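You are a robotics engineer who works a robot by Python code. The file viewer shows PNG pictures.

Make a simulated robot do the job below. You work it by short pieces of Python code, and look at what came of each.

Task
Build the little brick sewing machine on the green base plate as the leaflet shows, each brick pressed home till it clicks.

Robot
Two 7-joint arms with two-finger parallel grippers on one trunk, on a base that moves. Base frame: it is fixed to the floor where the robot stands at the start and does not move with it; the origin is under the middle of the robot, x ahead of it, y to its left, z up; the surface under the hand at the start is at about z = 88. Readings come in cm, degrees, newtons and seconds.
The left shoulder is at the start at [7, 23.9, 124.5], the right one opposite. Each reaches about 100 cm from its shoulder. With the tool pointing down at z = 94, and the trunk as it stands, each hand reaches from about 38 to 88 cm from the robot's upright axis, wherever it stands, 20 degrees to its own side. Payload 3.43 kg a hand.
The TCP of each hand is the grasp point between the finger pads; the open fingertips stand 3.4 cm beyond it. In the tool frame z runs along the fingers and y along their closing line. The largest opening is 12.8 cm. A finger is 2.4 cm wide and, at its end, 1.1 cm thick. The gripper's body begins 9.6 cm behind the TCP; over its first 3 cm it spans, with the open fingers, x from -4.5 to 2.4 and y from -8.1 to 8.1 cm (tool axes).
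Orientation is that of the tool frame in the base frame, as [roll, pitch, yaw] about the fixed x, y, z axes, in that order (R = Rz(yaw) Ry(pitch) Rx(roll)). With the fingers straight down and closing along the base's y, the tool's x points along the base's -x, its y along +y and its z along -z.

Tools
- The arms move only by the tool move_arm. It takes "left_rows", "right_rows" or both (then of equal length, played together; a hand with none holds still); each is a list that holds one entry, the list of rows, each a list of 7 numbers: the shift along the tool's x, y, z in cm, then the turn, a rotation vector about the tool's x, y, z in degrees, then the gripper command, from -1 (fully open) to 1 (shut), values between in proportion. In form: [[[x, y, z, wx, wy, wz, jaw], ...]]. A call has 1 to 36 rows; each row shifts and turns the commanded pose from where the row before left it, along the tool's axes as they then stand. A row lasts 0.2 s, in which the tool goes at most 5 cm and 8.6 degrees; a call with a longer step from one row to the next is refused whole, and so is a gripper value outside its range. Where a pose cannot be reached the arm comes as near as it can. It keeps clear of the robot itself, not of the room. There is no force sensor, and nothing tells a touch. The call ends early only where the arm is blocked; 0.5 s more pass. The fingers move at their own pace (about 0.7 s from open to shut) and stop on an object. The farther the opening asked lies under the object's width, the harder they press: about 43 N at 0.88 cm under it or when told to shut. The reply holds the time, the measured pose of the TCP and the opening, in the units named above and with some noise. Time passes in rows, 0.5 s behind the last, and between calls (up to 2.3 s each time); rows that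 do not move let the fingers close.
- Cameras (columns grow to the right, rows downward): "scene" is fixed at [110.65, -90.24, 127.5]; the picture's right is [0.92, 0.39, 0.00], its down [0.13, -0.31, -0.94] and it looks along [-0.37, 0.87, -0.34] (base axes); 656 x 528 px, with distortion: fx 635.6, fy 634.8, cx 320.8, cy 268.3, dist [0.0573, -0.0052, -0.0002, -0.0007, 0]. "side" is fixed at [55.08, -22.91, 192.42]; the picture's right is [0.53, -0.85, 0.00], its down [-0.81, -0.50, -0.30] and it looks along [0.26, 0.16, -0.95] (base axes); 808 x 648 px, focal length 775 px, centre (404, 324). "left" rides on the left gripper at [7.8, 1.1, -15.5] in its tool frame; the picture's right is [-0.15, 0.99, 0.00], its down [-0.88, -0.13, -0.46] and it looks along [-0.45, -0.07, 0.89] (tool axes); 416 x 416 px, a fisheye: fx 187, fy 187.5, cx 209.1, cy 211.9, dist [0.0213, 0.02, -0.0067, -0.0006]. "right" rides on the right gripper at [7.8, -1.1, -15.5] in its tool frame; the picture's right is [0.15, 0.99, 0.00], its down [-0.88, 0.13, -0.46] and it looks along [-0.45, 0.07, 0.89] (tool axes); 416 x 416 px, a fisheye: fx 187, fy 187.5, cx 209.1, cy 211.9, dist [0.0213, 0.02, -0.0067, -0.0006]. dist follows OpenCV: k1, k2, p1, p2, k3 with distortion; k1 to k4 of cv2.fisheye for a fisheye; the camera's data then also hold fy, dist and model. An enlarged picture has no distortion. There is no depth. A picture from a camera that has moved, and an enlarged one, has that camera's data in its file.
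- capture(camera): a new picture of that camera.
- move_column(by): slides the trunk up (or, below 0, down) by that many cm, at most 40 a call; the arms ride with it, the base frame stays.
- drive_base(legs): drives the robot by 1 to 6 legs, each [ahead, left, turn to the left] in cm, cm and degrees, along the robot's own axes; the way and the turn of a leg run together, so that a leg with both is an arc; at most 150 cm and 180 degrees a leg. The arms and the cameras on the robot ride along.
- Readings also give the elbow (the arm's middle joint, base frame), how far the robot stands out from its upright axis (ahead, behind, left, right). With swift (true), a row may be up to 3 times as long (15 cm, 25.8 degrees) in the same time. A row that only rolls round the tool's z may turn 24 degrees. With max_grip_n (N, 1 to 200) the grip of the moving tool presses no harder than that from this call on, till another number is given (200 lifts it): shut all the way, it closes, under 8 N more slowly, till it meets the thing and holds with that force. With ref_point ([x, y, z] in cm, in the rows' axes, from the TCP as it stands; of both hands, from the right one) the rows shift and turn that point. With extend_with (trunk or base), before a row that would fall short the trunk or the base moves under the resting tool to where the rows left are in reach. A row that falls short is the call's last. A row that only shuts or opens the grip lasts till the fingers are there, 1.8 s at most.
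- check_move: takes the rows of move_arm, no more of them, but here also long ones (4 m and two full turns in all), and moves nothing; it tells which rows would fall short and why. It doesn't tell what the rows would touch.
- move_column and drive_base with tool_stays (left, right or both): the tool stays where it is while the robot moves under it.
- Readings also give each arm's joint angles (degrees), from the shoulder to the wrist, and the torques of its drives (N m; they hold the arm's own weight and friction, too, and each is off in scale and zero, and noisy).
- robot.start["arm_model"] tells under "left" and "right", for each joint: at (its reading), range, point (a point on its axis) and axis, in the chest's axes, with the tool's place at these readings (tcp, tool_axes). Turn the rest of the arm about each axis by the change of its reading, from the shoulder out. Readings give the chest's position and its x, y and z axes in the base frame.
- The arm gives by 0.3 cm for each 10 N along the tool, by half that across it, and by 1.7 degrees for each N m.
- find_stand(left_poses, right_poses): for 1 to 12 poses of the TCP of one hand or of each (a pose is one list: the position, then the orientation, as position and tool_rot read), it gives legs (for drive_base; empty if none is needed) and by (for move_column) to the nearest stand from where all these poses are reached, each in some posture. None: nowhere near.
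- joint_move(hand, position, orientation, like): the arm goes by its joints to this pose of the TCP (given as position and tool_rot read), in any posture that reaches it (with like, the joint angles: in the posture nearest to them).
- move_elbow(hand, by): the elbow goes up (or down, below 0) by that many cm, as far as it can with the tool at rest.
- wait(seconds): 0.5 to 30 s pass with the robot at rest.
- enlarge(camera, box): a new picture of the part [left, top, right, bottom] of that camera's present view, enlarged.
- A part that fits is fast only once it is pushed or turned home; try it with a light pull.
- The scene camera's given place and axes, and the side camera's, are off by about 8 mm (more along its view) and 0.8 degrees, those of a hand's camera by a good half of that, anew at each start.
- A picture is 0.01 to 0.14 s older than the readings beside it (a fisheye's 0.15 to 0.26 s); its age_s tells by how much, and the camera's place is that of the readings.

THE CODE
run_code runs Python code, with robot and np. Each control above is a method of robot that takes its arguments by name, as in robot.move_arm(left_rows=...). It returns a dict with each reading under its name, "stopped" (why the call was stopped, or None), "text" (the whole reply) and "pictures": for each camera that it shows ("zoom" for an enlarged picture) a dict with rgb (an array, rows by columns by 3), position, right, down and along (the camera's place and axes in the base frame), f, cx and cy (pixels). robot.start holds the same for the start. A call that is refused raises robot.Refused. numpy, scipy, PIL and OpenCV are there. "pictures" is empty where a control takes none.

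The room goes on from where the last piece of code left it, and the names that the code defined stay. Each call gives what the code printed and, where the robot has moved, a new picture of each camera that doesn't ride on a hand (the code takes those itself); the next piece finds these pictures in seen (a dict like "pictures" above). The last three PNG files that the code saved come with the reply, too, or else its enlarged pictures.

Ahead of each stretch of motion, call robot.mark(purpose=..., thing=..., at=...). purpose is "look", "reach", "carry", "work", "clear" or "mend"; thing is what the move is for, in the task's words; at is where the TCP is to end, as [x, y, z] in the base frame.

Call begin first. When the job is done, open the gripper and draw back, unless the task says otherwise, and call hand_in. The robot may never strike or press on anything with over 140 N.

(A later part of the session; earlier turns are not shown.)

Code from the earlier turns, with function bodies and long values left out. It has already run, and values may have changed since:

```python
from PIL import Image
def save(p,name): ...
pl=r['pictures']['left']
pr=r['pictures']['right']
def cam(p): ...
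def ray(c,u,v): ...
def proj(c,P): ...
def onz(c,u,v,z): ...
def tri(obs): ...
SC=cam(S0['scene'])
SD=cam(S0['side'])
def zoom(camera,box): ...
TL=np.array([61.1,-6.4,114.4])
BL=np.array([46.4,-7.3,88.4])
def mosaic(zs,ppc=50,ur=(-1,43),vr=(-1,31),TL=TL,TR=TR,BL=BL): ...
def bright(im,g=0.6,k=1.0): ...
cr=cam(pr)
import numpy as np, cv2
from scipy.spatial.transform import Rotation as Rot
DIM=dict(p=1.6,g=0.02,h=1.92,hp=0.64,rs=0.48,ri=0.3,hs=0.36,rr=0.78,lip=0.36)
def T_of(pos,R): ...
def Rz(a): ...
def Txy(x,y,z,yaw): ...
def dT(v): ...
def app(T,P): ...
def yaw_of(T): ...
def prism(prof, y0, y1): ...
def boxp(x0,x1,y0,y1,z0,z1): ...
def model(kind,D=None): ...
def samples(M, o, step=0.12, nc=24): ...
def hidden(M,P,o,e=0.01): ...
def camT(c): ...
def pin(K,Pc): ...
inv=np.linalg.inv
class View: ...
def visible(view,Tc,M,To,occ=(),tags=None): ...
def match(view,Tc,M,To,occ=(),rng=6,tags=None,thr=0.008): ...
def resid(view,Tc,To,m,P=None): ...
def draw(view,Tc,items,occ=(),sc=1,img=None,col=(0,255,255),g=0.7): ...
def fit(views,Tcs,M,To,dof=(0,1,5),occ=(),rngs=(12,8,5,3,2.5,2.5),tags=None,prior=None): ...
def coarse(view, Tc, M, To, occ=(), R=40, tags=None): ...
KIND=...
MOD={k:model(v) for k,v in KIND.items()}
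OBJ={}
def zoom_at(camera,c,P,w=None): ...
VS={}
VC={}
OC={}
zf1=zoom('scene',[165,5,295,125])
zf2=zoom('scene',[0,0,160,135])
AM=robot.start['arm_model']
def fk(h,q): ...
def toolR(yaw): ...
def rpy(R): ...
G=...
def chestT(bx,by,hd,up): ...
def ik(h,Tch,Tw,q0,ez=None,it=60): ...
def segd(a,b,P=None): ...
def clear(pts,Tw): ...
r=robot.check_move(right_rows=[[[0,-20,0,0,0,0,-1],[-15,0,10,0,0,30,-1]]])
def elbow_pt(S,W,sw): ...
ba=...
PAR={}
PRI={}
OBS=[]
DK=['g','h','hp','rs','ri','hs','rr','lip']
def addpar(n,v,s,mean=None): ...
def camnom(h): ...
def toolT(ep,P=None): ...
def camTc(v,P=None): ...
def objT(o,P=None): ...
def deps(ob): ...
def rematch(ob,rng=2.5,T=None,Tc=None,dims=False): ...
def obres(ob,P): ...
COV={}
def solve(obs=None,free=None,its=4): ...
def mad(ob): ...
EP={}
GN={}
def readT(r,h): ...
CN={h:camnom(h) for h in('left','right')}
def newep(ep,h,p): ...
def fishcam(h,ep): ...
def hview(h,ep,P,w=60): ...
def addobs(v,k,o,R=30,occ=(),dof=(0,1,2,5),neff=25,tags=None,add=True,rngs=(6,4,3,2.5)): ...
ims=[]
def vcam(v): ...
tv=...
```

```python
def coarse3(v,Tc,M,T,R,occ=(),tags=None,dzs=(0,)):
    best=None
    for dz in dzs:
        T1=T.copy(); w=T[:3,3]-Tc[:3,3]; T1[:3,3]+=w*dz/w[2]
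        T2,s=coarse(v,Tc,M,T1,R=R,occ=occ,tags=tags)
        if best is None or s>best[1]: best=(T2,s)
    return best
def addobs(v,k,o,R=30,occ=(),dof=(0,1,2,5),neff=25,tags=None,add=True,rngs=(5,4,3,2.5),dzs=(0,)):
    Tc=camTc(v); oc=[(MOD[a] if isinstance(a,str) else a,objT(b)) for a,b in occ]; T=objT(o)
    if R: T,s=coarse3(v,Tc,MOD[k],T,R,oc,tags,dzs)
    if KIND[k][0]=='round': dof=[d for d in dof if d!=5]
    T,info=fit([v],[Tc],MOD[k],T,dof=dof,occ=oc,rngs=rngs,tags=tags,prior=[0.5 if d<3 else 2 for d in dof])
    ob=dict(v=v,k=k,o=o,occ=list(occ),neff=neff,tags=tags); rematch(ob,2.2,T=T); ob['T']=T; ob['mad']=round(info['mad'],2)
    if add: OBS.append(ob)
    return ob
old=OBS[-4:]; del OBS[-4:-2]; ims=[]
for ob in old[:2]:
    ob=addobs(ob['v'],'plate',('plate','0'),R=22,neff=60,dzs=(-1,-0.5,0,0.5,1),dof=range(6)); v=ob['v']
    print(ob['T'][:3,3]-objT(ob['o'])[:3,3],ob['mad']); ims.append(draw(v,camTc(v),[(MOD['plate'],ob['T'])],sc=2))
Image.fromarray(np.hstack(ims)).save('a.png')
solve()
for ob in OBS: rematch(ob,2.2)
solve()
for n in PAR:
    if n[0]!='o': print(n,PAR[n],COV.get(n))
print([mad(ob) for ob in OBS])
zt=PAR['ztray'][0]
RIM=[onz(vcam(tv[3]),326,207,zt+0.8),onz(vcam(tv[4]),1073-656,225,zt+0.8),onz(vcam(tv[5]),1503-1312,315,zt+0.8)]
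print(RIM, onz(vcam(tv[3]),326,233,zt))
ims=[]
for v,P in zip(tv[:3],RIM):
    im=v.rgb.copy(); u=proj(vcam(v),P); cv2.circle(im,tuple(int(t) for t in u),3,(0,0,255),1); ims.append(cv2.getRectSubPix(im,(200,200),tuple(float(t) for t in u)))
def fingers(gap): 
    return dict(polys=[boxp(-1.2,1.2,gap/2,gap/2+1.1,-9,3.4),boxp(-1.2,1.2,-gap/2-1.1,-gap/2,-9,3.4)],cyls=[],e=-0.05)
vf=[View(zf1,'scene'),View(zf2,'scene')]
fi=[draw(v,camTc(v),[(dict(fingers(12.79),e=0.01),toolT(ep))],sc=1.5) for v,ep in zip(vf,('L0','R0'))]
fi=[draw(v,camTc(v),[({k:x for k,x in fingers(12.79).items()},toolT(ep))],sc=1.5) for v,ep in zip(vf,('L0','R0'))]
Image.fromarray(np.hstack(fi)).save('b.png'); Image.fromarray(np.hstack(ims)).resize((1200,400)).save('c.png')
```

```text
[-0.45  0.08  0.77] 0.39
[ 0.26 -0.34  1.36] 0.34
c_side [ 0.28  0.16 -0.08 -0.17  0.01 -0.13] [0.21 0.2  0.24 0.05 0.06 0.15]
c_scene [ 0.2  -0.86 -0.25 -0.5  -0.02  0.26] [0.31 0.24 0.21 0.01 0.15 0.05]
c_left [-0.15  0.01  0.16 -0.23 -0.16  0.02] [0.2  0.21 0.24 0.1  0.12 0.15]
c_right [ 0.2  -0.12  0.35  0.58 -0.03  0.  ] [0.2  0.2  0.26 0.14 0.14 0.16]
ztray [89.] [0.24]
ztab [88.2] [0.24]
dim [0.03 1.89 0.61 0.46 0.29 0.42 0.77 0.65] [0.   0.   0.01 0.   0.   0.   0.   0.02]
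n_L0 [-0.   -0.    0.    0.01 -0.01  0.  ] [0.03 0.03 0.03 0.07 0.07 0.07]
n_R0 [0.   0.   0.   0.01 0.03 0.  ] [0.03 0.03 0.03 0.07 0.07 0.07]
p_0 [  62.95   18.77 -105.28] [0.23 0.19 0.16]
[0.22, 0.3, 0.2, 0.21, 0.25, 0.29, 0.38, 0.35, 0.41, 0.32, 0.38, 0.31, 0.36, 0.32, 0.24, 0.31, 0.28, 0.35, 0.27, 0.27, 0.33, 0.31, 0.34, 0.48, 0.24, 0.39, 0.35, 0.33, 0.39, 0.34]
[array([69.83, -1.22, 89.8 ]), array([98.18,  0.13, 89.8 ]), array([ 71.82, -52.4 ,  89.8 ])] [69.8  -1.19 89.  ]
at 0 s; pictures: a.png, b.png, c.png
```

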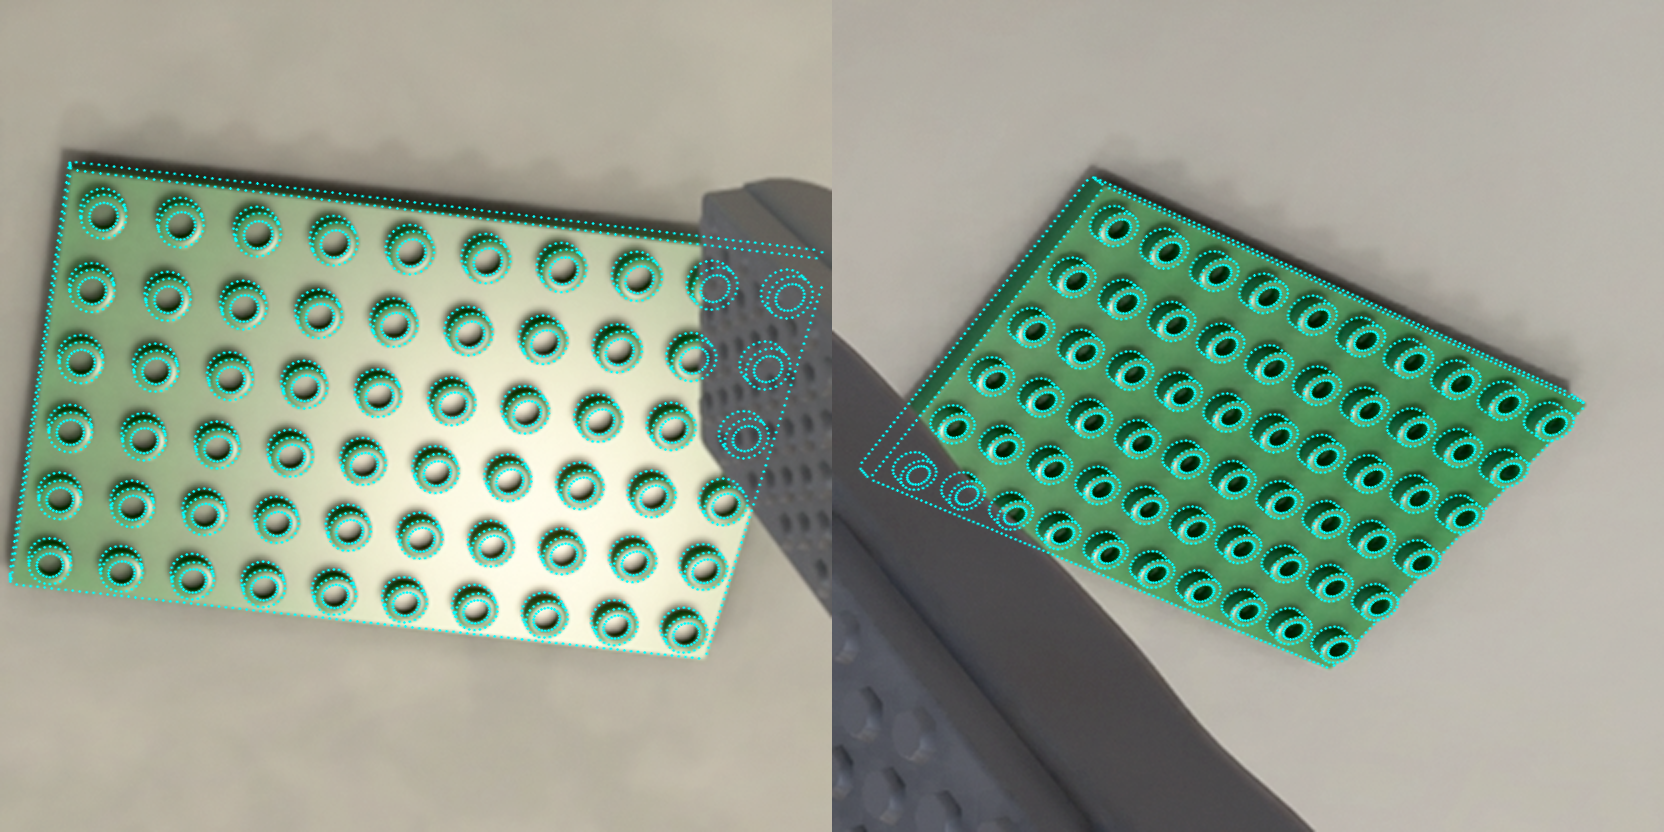

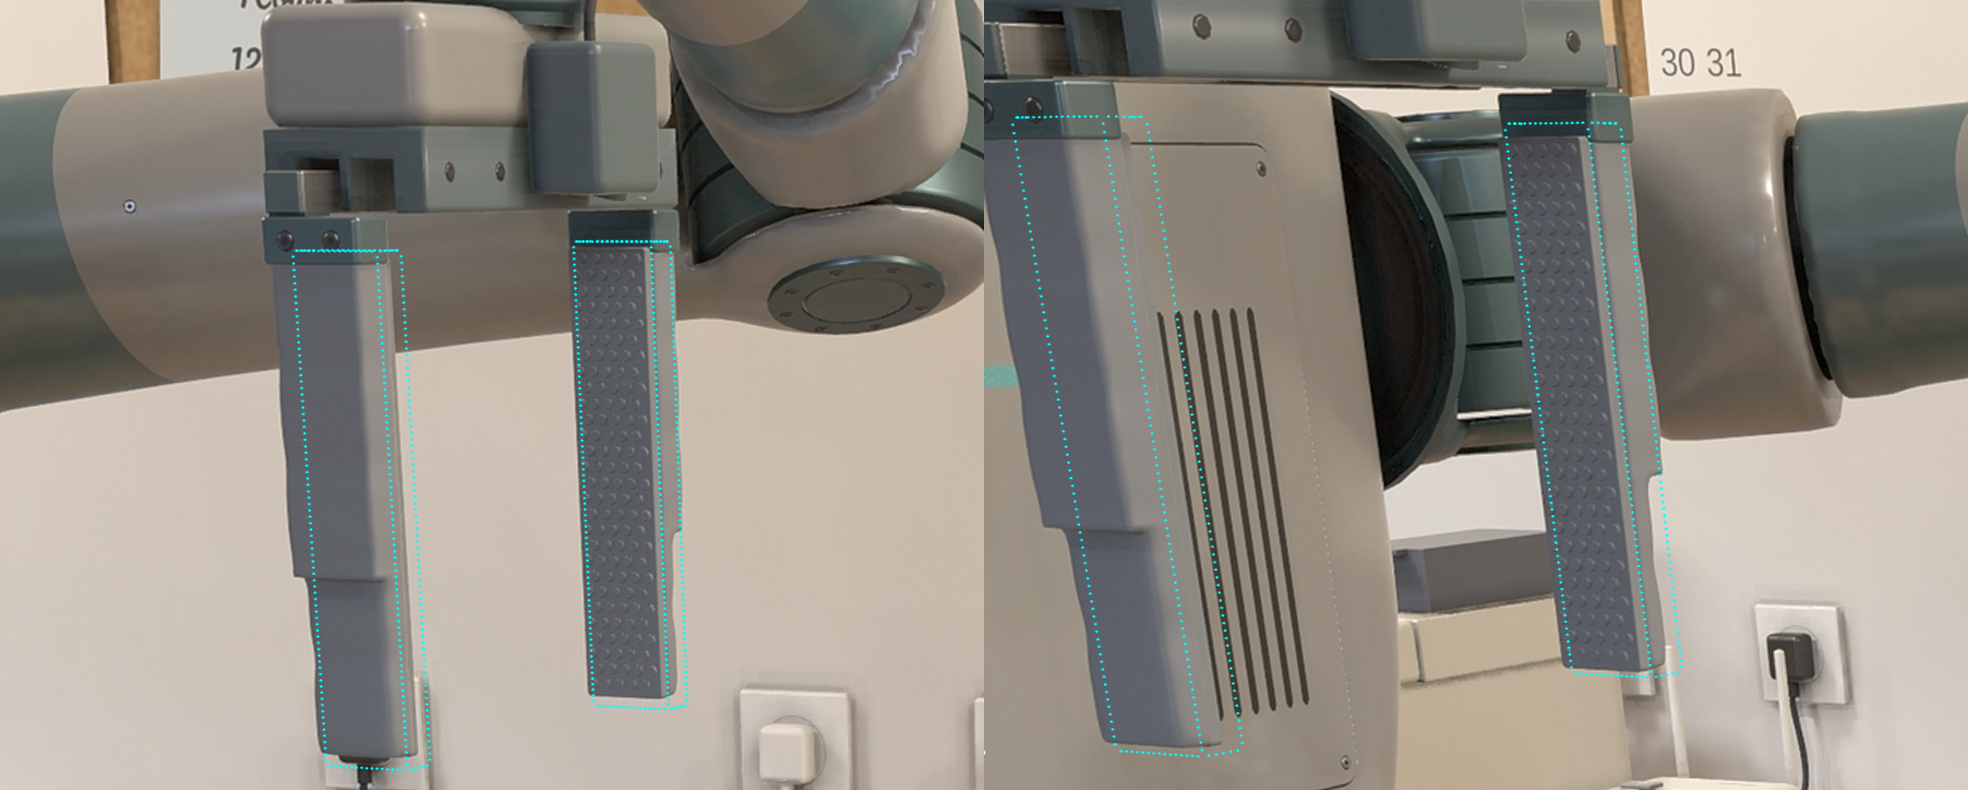

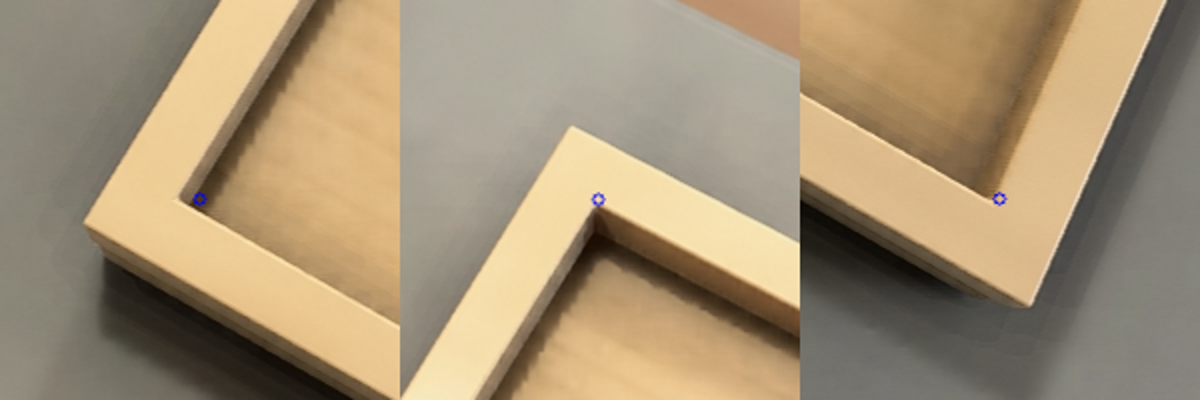

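```python
robot.mark(purpose='reach',thing='first white 2x4 brick',at=[77.5,-19.9,93.0])
r=robot.move_column(by=16); print(r['text'])
if r['stopped'] is None:
    r=robot.drive_base(legs=[[9.5,-14,0],[0,0,36]]); print(r['text'])
LAST=r
```

```text
time: 2.6
left_position: [51.0, 11.34, 133.5]
left_tool_rot: [180.0, -0.2, -180.0]
left_finger_gap: 12.79
left_joint angles: [94.6, 29.6, -68.2, 113.1, -76.2, 110.3, -93.2]
left_joint torques: [27.61, -0.46, 9.34, -1.32, 0.17, 0.1, 0.09]
left_elbow: [45.56, 42.25, 144.99]
right_position: [46.7, -23.42, 136.33]
right_tool_rot: [179.9, 0.0, 179.9]
right_finger_gap: 12.78
right_joint angles: [94.7, 45.5, -61.1, 121.6, -68.8, 115.0, -98.4]
right_joint torques: [19.63, -2.24, 7.73, -2.88, -0.16, 0.13, 0.19]
right_elbow: [38.67, -52.5, 144.69]
trunk travel left (down, up): [-88.5, 5.5]
robot x, y, heading: [-0.43, -0.21, -0.1]
stands out: [56.3, 29.9, 50.1, 60.7]
chest position: [0.59, -0.06, 140.53]
chest axes: [[1.0, 0.0, -0.004], [0.0, 1.0, 0.0005], [0.004, -0.0005, 1.0]]
time: 5.9
left_position: [44.25, 24.98, 133.57]
left_tool_rot: [179.9, 0.0, -144.1]
left_finger_gap: 12.79
left_joint angles: [94.7, 29.6, -68.2, 113.2, -76.2, 110.3, -93.2]
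left_joint torques: [28.0, -0.9, 8.6, -1.77, 0.25, 0.16, 0.01]
left_elbow: [21.6, 47.05, 144.82]
right_position: [61.07, -5.5, 136.37]
right_tool_rot: [-180.0, -0.1, -144.3]
right_finger_gap: 12.78
right_joint angles: [94.9, 45.5, -61.1, 121.5, -68.7, 115.1, -98.3]
right_joint torques: [18.9, -2.59, 8.56, -3.71, -0.13, 0.12, 0.14]
right_elbow: [71.73, -33.64, 144.84]
trunk travel left (down, up): [-88.6, 5.4]
robot x, y, heading: [9.1, -13.93, 35.6]
stands out: [56.3, 29.9, 50.0, 60.8]
chest position: [10.13, -13.76, 140.63]
chest axes: [[0.8102, 0.5861, -0.0041], [-0.5861, 0.8103, 0.0012], [0.004, 0.0014, 1.0]]
at 6 s; pictures: scene, side
```

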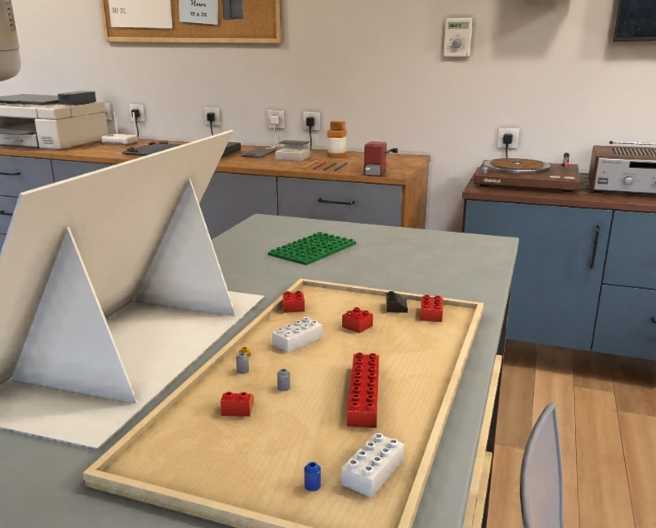

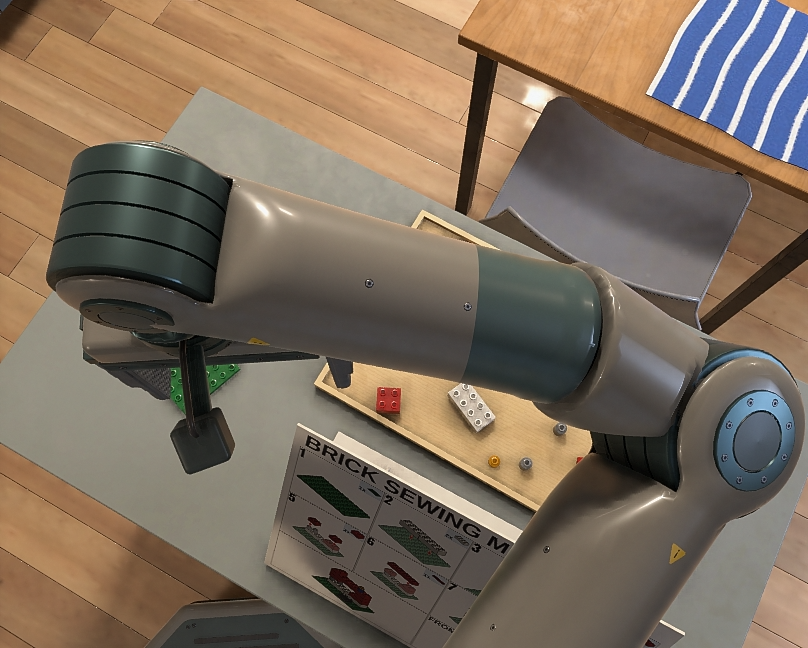

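```python
def snap(h,ep):
    p=robot.capture(camera=h)['pictures'][h]; newep(ep,h,p); return p
p1=snap('left','L1'); p2=snap('right','R1')
for h,p in(('left',p1),('right',p2)): print(np.round((inv(readT(LAST,h))@camT(p))[:3,3],3), np.round(Rot.from_matrix((inv(readT(LAST,h))@camT(p)@inv(CN[h]))[:3,:3]).as_rotvec(degrees=True),2))
Image.fromarray(np.hstack([p1['rgb'],p2['rgb']])).resize((1664,832),Image.LANCZOS).save('a.png')
for k in OBJ:
    o=('plate','0') if k=='plate' else ('tray',k); print(k,proj(fishcam('right','R1'),objT(o)[:3,3]),proj(fishcam('left','L1'),objT(o)[:3,3]))
```

```text
[  7.56   1.29 -15.44] [-0.03  0.16  0.03]
[  7.77  -1.18 -15.69] [-0.11  0.02 -0.22]
w1 [145.07 155.79] [ 70.26 180.01]
w2 [ 78.23 156.27] [ 33.01 196.34]
g1 [115.58 142.81] [ 49.45 177.2 ]
g2 [129.05 131.33] [ 53.57 164.74]
r23 [153.41 211.18] [ 95.2  224.42]
ra [175.52 163.26] [ 91.63 177.84]
rb [150.66 181.59] [ 82.35 199.83]
r28 [106.74 165.87] [ 51.49 197.44]
blue [ 76.47 140.84] [ 27.72 184.89]
rs [108.54 126.6 ] [ 40.96 166.37]
bs [162.37 202.28] [ 97.57 214.67]
yel [139.66 133.84] [ 60.31 163.84]
plate [251.37 198.84] [168.62 186.94]
at 6 s; pictures: a.png
```

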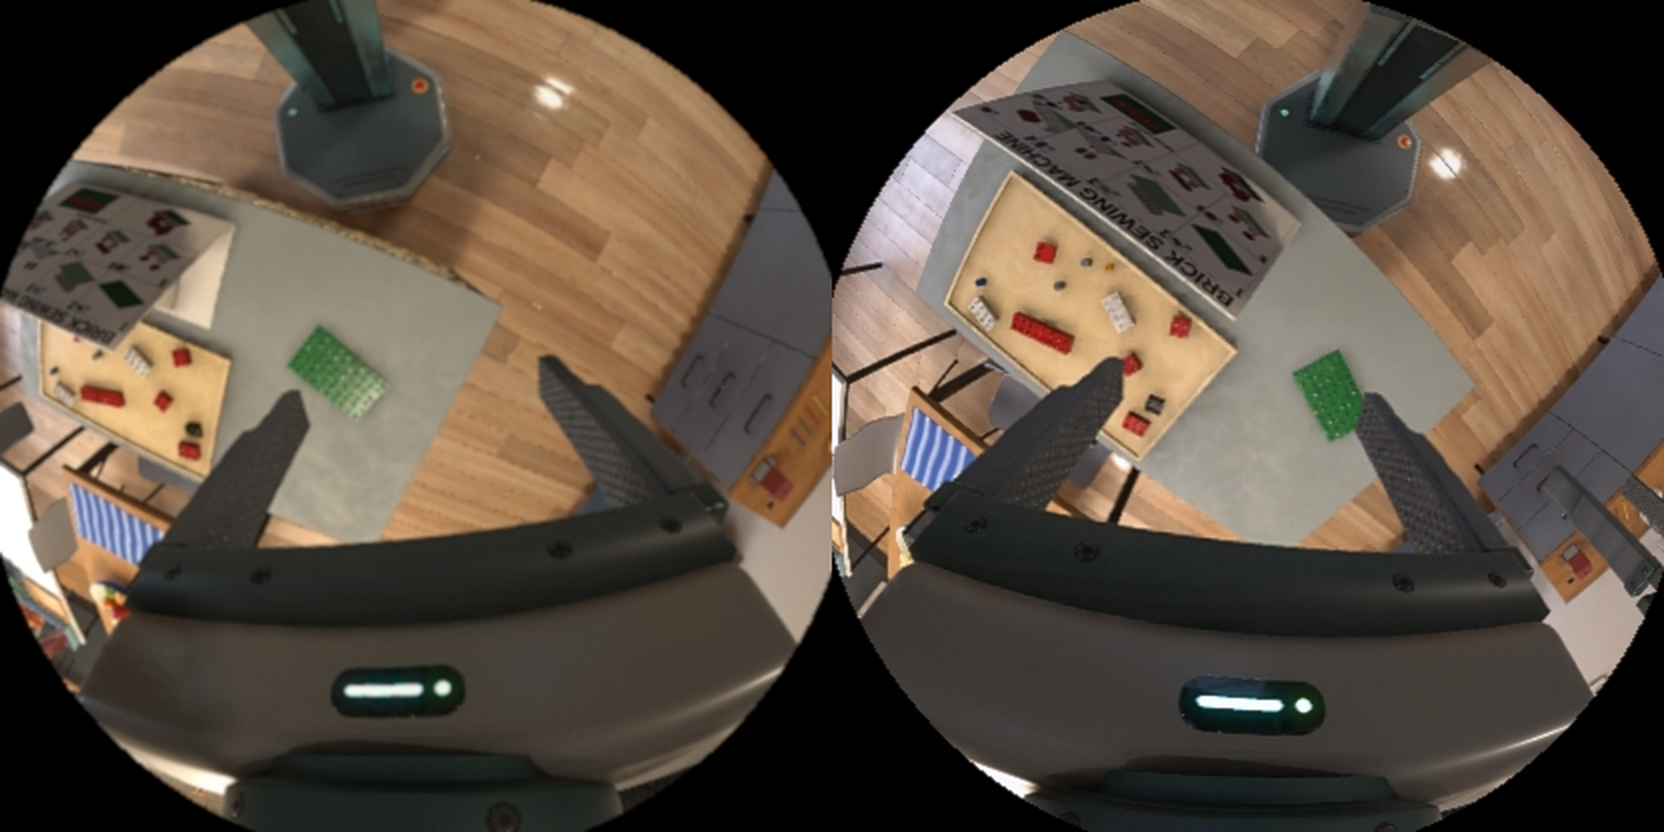

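```python
A=inv(EP['L0'])@EP['R0']; B=inv(EP['L1'])@EP['R1']; print((inv(A)@B)[:3,3],Rot.from_matrix((inv(A)@B)[:3,:3]).as_rotvec(degrees=True))
print(EP['R1'][:3,3],rpy(EP['R1'][:3,:3]),EP['L1'][:3,3],rpy(EP['L1'][:3,:3]))
def tile(ims,n=4,s=416):
    ims=[cv2.resize(i,(s,int(s*i.shape[0]/i.shape[1])),interpolation=cv2.INTER_AREA) for i in ims]; H=max(i.shape[0] for i in ims)
    ims=[np.pad(i,((0,H-i.shape[0]),(0,0),(0,0))) for i in ims]
    while len(ims)%n and len(ims)>n: ims.append(ims[0]*0)
    return Image.fromarray(np.vstack([np.hstack(ims[i:i+n]) for i in range(0,len(ims),n)]))
def show(ob,sc=2,T=None): 
    v=ob['v']; return draw(v,camTc(v),[(MOD[ob['k']],objT(ob['o']) if T is None else T)],occ=[(MOD[a] if isinstance(a,str) else a,objT(b)) for a,b in ob.get('occ',[])],sc=sc)
new=[]
for h,ep,ks in(('right','R1',['plate','w1','r28','r23','ra','rs','w2']),('left','L1',['plate','r23','ra','rb'])):
    for k in ks:
        o=('plate','0') if k=='plate' else ('tray',k)
        v=hview(h,ep,objT(o)[:3,3],60); ob=addobs(v,k,o,R=14,neff=60 if k=='plate' else 15,dzs=(-0.5,0,0.5)); new.append(ob)
        print(h,k,ob['T'][:3,3]-objT(o)[:3,3],ob['mad'])
solve()
for ob in new: rematch(ob,2.2)
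solve()
def report(pre=('c_','z','p_')):
    for n in PAR:
        if n.startswith(pre): print(n,PAR[n],COV.get(n))
report(('c_','z','p_','n_')); print([mad(ob) for ob in new])
tile([show(ob) for ob in new],4,450).save('a.png')
```

```text
[ 0.18 -0.05 -0.15] [ 0.07  0.02 -0.04]
[ 61.03  -5.5  136.51] [ 179.89   -0.12 -144.08] [ 44.28  25.19 133.44] [ 179.87   -0.16 -144.13]
right plate [ 0.06 -0.17  0.21] 0.26
right w1 [-0.   -0.17  0.25] 0.21
right r28 [ 0.03 -0.21  0.14] 0.23
right r23 [ 0.01 -0.2   0.24] 0.25
right ra [ 0.02 -0.15  0.25] 0.26
right rs [ 0.02 -0.19  0.14] 0.21
right w2 [-0.05 -0.12  0.26] 0.37
left plate [ 0.07  0.11 -0.28] 0.38
left r23 [ 0.57 -0.19 -0.94] 0.39
left ra [ 0.34 -0.19 -0.81] 0.33
left rb [ 0.44 -0.23 -0.87] 0.37
c_side [ 0.29  0.04 -0.06 -0.19 -0.   -0.04] [0.1  0.14 0.22 0.05 0.05 0.13]
c_scene [ 0.16 -0.87 -0.22 -0.51  0.05  0.29] [0.29 0.22 0.14 0.01 0.13 0.05]
c_left [ 0.06  0.12  0.16 -0.2  -0.34  0.01] [0.09 0.13 0.21 0.07 0.09 0.13]
c_right [ 0.3  -0.03  0.57  0.59  0.    0.04] [0.09 0.14 0.21 0.08 0.08 0.13]
ztray [89.01] [0.23]
ztab [88.2] [0.23]
n_L0 [-0.01  0.    0.03 -0.08  0.01  0.03] [0.03 0.03 0.03 0.06 0.06 0.05]
n_R0 [ 0.01 -0.   -0.   -0.02  0.03  0.  ] [0.03 0.03 0.03 0.05 0.06 0.06]
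p_0 [  63.06   18.85 -105.35] [0.08 0.11 0.14]
n_L1 [ 0.01  0.   -0.02  0.1  -0.02 -0.02] [0.03 0.03 0.03 0.06 0.06 0.05]
n_R1 [-0.01  0.01  0.    0.03 -0.    0.  ] [0.03 0.03 0.03 0.05 0.06 0.06]
[0.26, 0.21, 0.26, 0.23, 0.27, 0.21, 0.41, 0.4, 0.52, 0.36, 0.42]
at 6 s; pictures: a.png
```

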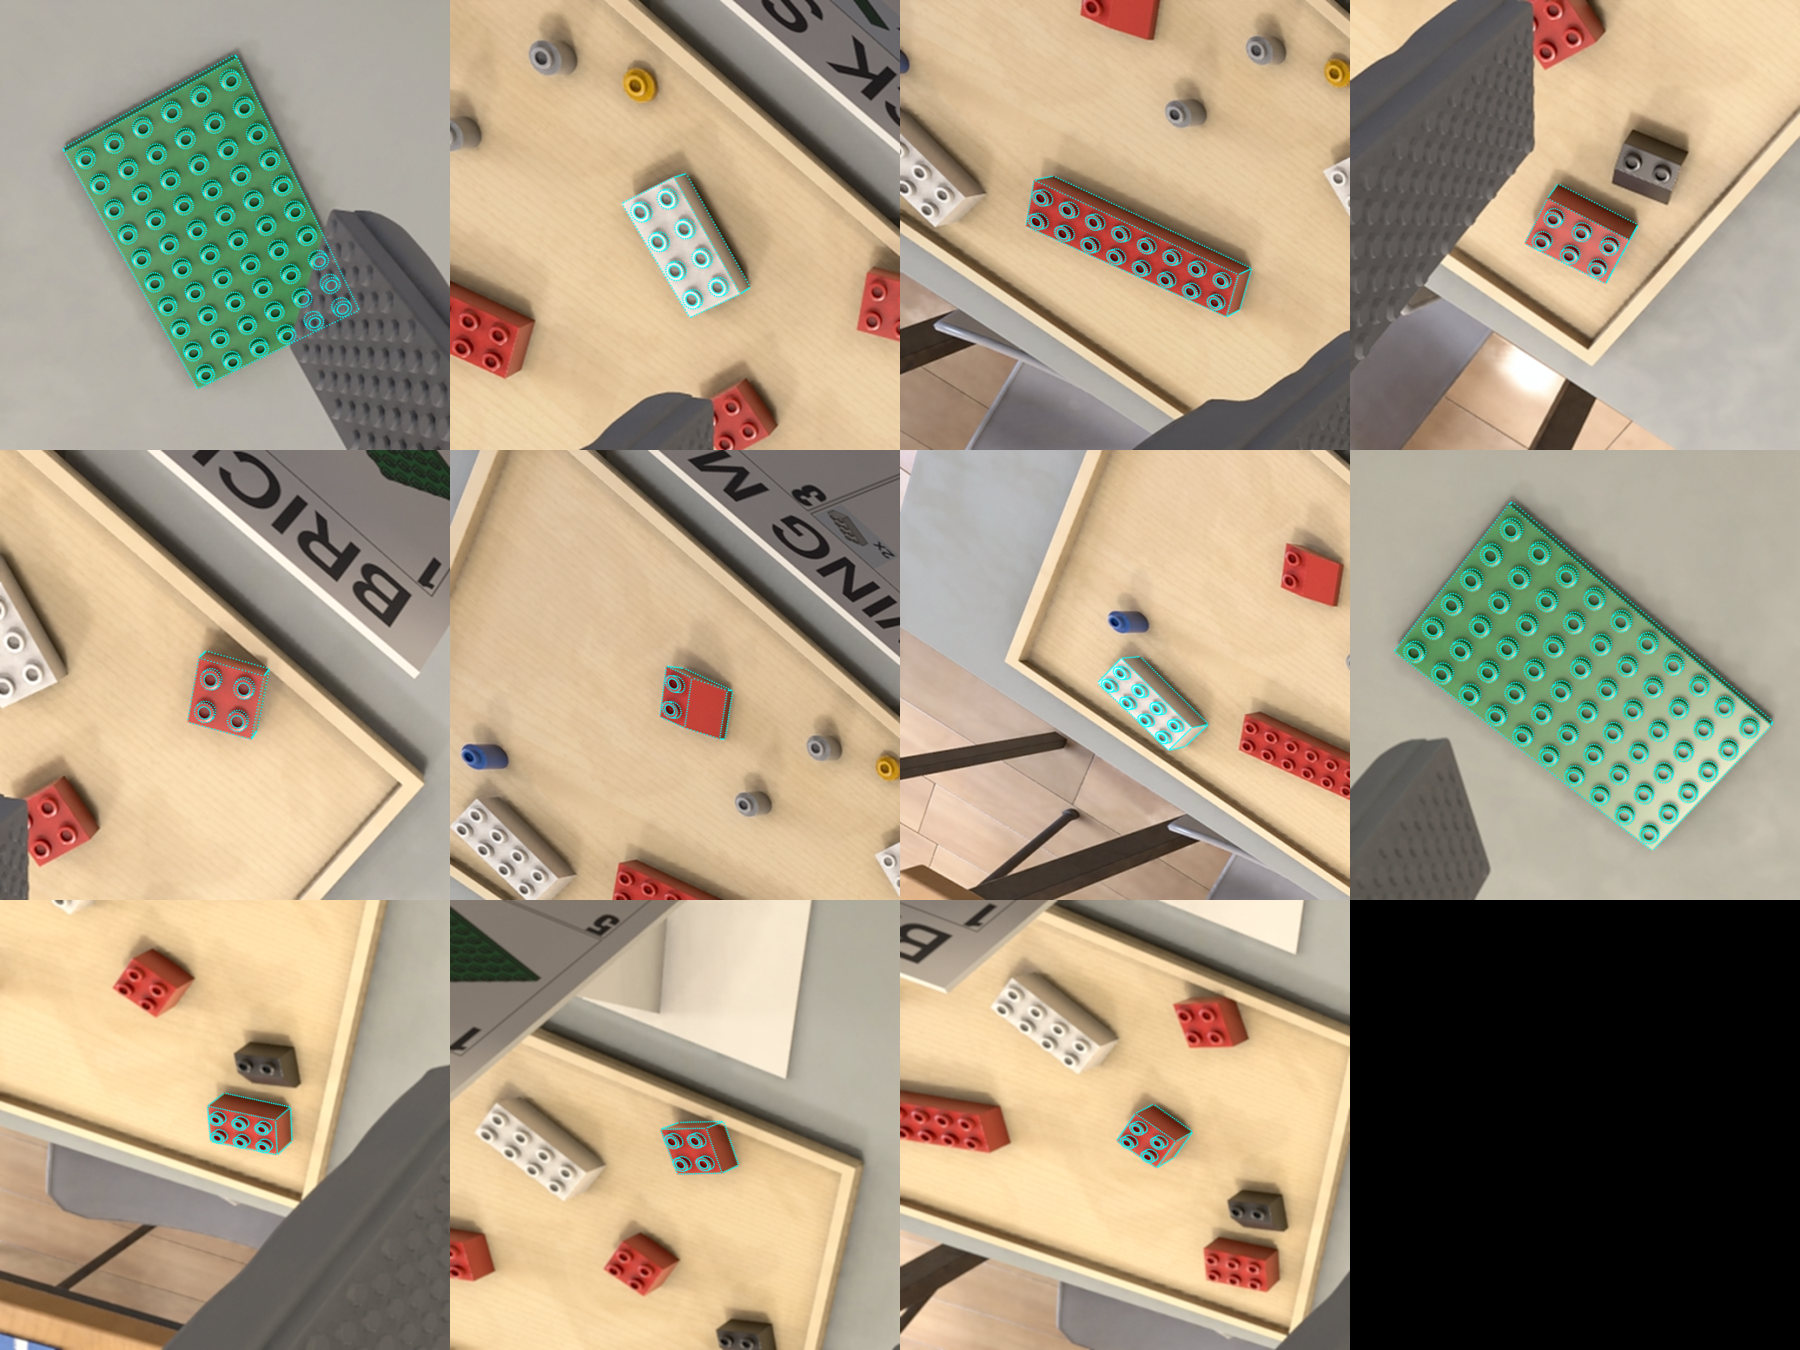

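```python
for n in list(PRI):
    if n.startswith('n_'): PRI[n]=(np.zeros(6),np.array([0.08]*3+[0.08]*3))
def newep(ep,h,p,r=None):
    T=camT(p)@inv(CN[h]); s=0.08
    if r is not None:
        T2=readT(r,h); T=T@dT(0.5*vec6(inv(T)@T2)); s=0.06
    EP[ep]=T; addpar('n_'+ep,np.zeros(6),[s]*6)
def vec6(T): return np.r_[T[:3,3],Rot.from_matrix(T[:3,:3]).as_rotvec(degrees=True)]
solve()
def jaw(gap): return float(np.clip(1-2*gap/12.8,-1,1))
def head(T): return yaw_of(T)
def pose(x,y,z,a): return T_of([x,y,z],toolR(a))
def smooth_path(W,rad):
    # W: rows of x,y,z,yaw,gap ; corners rounded
    W=np.array(W,float); out=[W[0]]
    for i in range(1,len(W)-1):
        a,b,c=W[i-1],W[i],W[i+1]; la=np.linalg.norm((b-a)[:3]); lc=np.linalg.norm((c-b)[:3]); r=rad[i-1] if np.ndim(rad) else rad
        fa=min(r/max(la,1e-6),1.0 if i==1 else 0.5); fc=min(r/max(lc,1e-6),1.0 if i==len(W)-2 else 0.5)
        p0=b+(a-b)*fa; p2=b+(c-b)*fc
        for t in np.linspace(0,1,21): out.append((1-t)**2*p0+2*t*(1-t)*b+t*t*p2)
    out.append(W[-1]); return np.array(out)
def timed(Pth,v=4.2,w=7.8,ramp=3.0,nmin=1):
    d=np.diff(Pth,axis=0); c=np.maximum(np.linalg.norm(d[:,:3],axis=1)/v,abs(d[:,3])/w)+1e-9; S=np.r_[0,np.cumsum(c)]; L=S[-1]
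    N=max(nmin,int(np.ceil(L+ramp)) if L>ramp else int(np.ceil(2*np.sqrt(L*ramp))))
    t=(np.arange(N*20)+.5)/20; rp=min(ramp,N/2); vel=np.sin(np.pi/2*np.clip(np.minimum(t,N-t)/rp,0,1))**2; s=np.cumsum(vel)[19::20]; s*=L/s[-1]
    return np.c_[[np.interp(s,S,Pth[:,k]) for k in range(Pth.shape[1])]].T
def grip_pts(gap):
    P=[]
    for x in(-1.2,1.2):
        for sg in(-1,1):
            for z in(3.4,0,-4,-9): P.append([x,sg*(gap/2+1.6),z])
    yb=max(7.2,gap/2+1.7)
    for z in(-9.6,-12.5,-16):
        for x,y in[(-2.5,yb),(-2.5,-yb),(2.5,yb),(2.5,-yb),(0,yb),(0,-yb),(-4.6,2.5),(-4.6,-2.5),(-4.6,0),(2.5,0),(2.5,3.5),(2.5,-3.5),(-2.5,4.5),(-2.5,-4.5)]: P.append([x,y,z])
    for z in(-18,-21,-24,-27):
        for a in np.arange(12)*np.pi/6: P.append([5.5*np.cos(a),5.5*np.sin(a),z])
    for x in(4,6,10.3):
        for y in(-3.2,1):
            for z in(-14.5,-19.5): P.append([x,y,z])
    return np.array(P)
from scipy.spatial import cKDTree
_u,_v=np.meshgrid(np.linspace(0,1,86),np.linspace(0,1,61)); LF=(np.array([61.2,-6.6,114.9])+_u[...,None]*np.array([2.9,-42.2,0])+_v[...,None]*(BL-TL)).reshape(-1,3)
_t=[]
for f in(0.2,0.8):
    top=np.array([61.2,-6.6,114.9])+f*np.array([2.9,-42.2,0])+0.2*(BL-TL); a=top+0.8*(BL-TL); b=np.array([top[0]+8.5,top[1]+0.5,88.3])
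    for s in np.linspace(0,1,40): _t.append(top+s*(b-top))
KD=cKDTree(np.vstack([LF,_t]))
CMD=dict(T=None,gap=12.8)
def state():
    T=CMD['T']; return [*T[:3,3],CMD['yaw'],CMD['gap']]
def rows_for(Q):
    T=CMD['T'].copy(); rows=[]
    for q in Q:
        T2=pose(*q[:4]); 
        if 'tilt' in CMD: T2[:3,:3]=T2[:3,:3]@CMD['tilt']
        rows.append([float(x) for x in vec6(inv(T)@T2)]+[jaw(q[4])]); T=T2
    return rows,T
def leafclear(Q): return min(KD.query(app(pose(*q[:4]),grip_pts(q[4])))[0].min() for q in Q)
def armclear(r):
    Tch=T_of(r['chest position'],np.array(r['chest axes']).T); T,pts,ax=fk('right',r['right_joint angles']); pts=app(Tch,pts)
    return min(segd(pts[1],pts[3],LF),segd(pts[3],pts[4],LF),segd(pts[4],pts[5],LF))
def play(Q,**kw):
    global LAST
    rows,T=rows_for(Q); r=robot.move_arm(right_rows=[rows],**kw); LAST=r
    CMD['T']=T; CMD['yaw']=Q[-1][3]; CMD['gap']=Q[-1][4]
    M=readT(r,'right')
    print('rows',len(rows),'t',r['time'],'stopped',r['stopped'],'| pos',r['right_position'],'rot',r['right_tool_rot'],'off',M[:3,3]-T[:3,3],'gap',r['right_finger_gap'],'\n   q',r['right_joint angles'],'elbow',r['right_elbow'],'armclear',round(armclear(r),1),'chest z',r['chest position'][2],'tau',r['right_joint torques'])
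    if r['stopped'] is not None: print(r['text'])
    return r
def plan(W,rad=6,**kw): return timed(smooth_path([state()]+W,rad),**kw)
def check(Q):
    print('rows',len(Q),'leaflet clearance',round(leafclear(Q),1),'|',robot.check_move(right_rows=[rows_for(Q)[0]])['text'])
T=toolT('R1'); print(T[:3,3],rpy(T[:3,:3]))
CMD.update(T=pose(61.05,-5.5,136.45,215.85),yaw=215.85,gap=12.8)
x,y,a=PAR['o_w1']; print(x,y,a)
Q=plan([[x-1,y+1,125,120,8],[x,y,111,a+180,5.2]],rad=12); check(Q)
robot.mark(purpose='reach',thing='first white 2x4 brick',at=[float(x),float(y),93.1])
r=play(Q)
```

```text
[ 61.03  -5.46 136.48] [ 179.91   -0.13 -144.07]
77.57185783701333 -19.86468887191906 -112.2803355729221
rows 22 leaflet clearance 8.8 | every row is in reach
rows 22 t 11.8 stopped None | pos [77.39, -19.7, 111.06] rot [-179.8, -0.1, 67.4] off [-0.18  0.16  0.06] gap 5.21 
   q [87.2, 71.6, -95.5, 111.5, -93.8, 82.5, 8.7] elbow [65.83, -51.59, 139.52] armclear 24.0 chest z 140.33 tau [15.13, -0.22, 9.79, 0.54, -0.18, 0.02, 0.04]
at 12 s; pictures: scene, side
```

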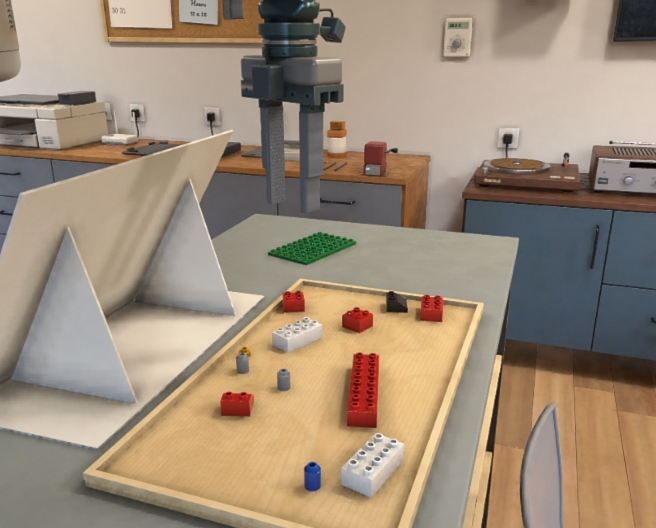

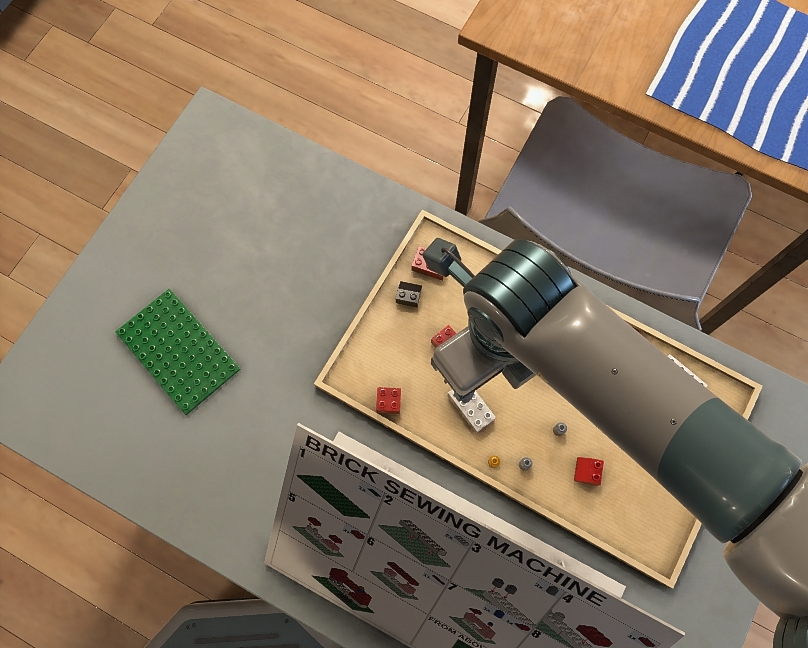

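```python
def snap(h,ep):
    p=robot.capture(camera=h)['pictures'][h]; newep(ep,h,p,LAST); return p
p=snap('right','R2'); new=[]
for k in ['w1','ra','rb','rs','g1','g2']:
    o=('tray',k); v=hview('right','R2',objT(o)[:3,3]+[0,0,1],60)
    FO=[(fingers(5.21),('tool','R2',np.eye(4)))]
    ob=addobs(v,k,o,R=25,neff=20,occ=FO,add=False); print(k,ob['T'][:3,3]-objT(o)[:3,3],ob['mad'],len(ob['m']['P']))
    if len(ob['m']['P'])>60: OBS.append(ob); new.append(ob)
solve()
for ob in new: rematch(ob,2.2)
solve(); report(('c_','z','p_','n_R','o_w1')); print([mad(ob) for ob in new])
tip=app(toolT('R2'),[0,0,2.5])
vh=hview('right','R2',tip,80); vs=View(zoom_at('scene',SC,tip),'scene')
tile([p['rgb']]+[show(ob) for ob in new],4,450).save('a.png')
F=fingers(5.21)
Image.fromarray(np.hstack([draw(vh,camTc(vh),[(F,toolT('R2'))],sc=2.5)[:1040],draw(vs,camTc(vs),[(F,toolT('R2'))],sc=2)[:1040,200:1100]])).save('b.png')
```

```text
w1 [0.04 0.54 0.03] 0.18 685
ra [0.06 0.53 0.1 ] 0.27 407
rb [0.04 0.53 0.07] 0.25 406
rs [0.04 0.5  0.01] 0.17 141
<string>:134: RuntimeWarning: Mean of empty slice.
numpy/_core/_methods.py:136: RuntimeWarning: invalid value encountered in divide
  ret = um.true_divide(
<string>:137: RuntimeWarning: invalid value encountered in scalar divide
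g1 [nan nan nan] 0.0 0
g2 [0.05 0.57 0.11] 0.25 123
c_side [ 0.14 -0.13  0.03 -0.19 -0.02 -0.2 ] [0.07 0.11 0.22 0.05 0.05 0.11]
c_scene [ 0.57 -0.9  -0.02 -0.5  -0.1   0.24] [0.18 0.21 0.1  0.01 0.11 0.04]
c_left [ 0.12  0.06  0.15 -0.27 -0.18 -0.11] [0.09 0.14 0.21 0.08 0.09 0.12]
c_right [ 0.4   0.15  0.69  0.64  0.06 -0.1 ] [0.06 0.12 0.2  0.06 0.08 0.11]
ztray [88.96] [0.23]
ztab [88.16] [0.23]
n_R0 [ 0.06  0.   -0.02 -0.04  0.03 -0.01] [0.07 0.06 0.07 0.06 0.07 0.06]
o_w1 [  77.69  -19.59 -112.13] [0.05 0.06 0.14]
p_0 [  63.06   19.06 -105.19] [0.09 0.05 0.12]
n_R1 [-0.03  0.01  0.01  0.03 -0.02  0.  ] [0.07 0.07 0.05 0.06 0.06 0.04]
n_R2 [-0.02  0.01  0.02  0.02  0.02 -0.  ] [0.06 0.06 0.05 0.06 0.05 0.04]
[0.21, 0.31, 0.26, 0.2, 0.23]
at 12 s; pictures: a.png, b.png
```

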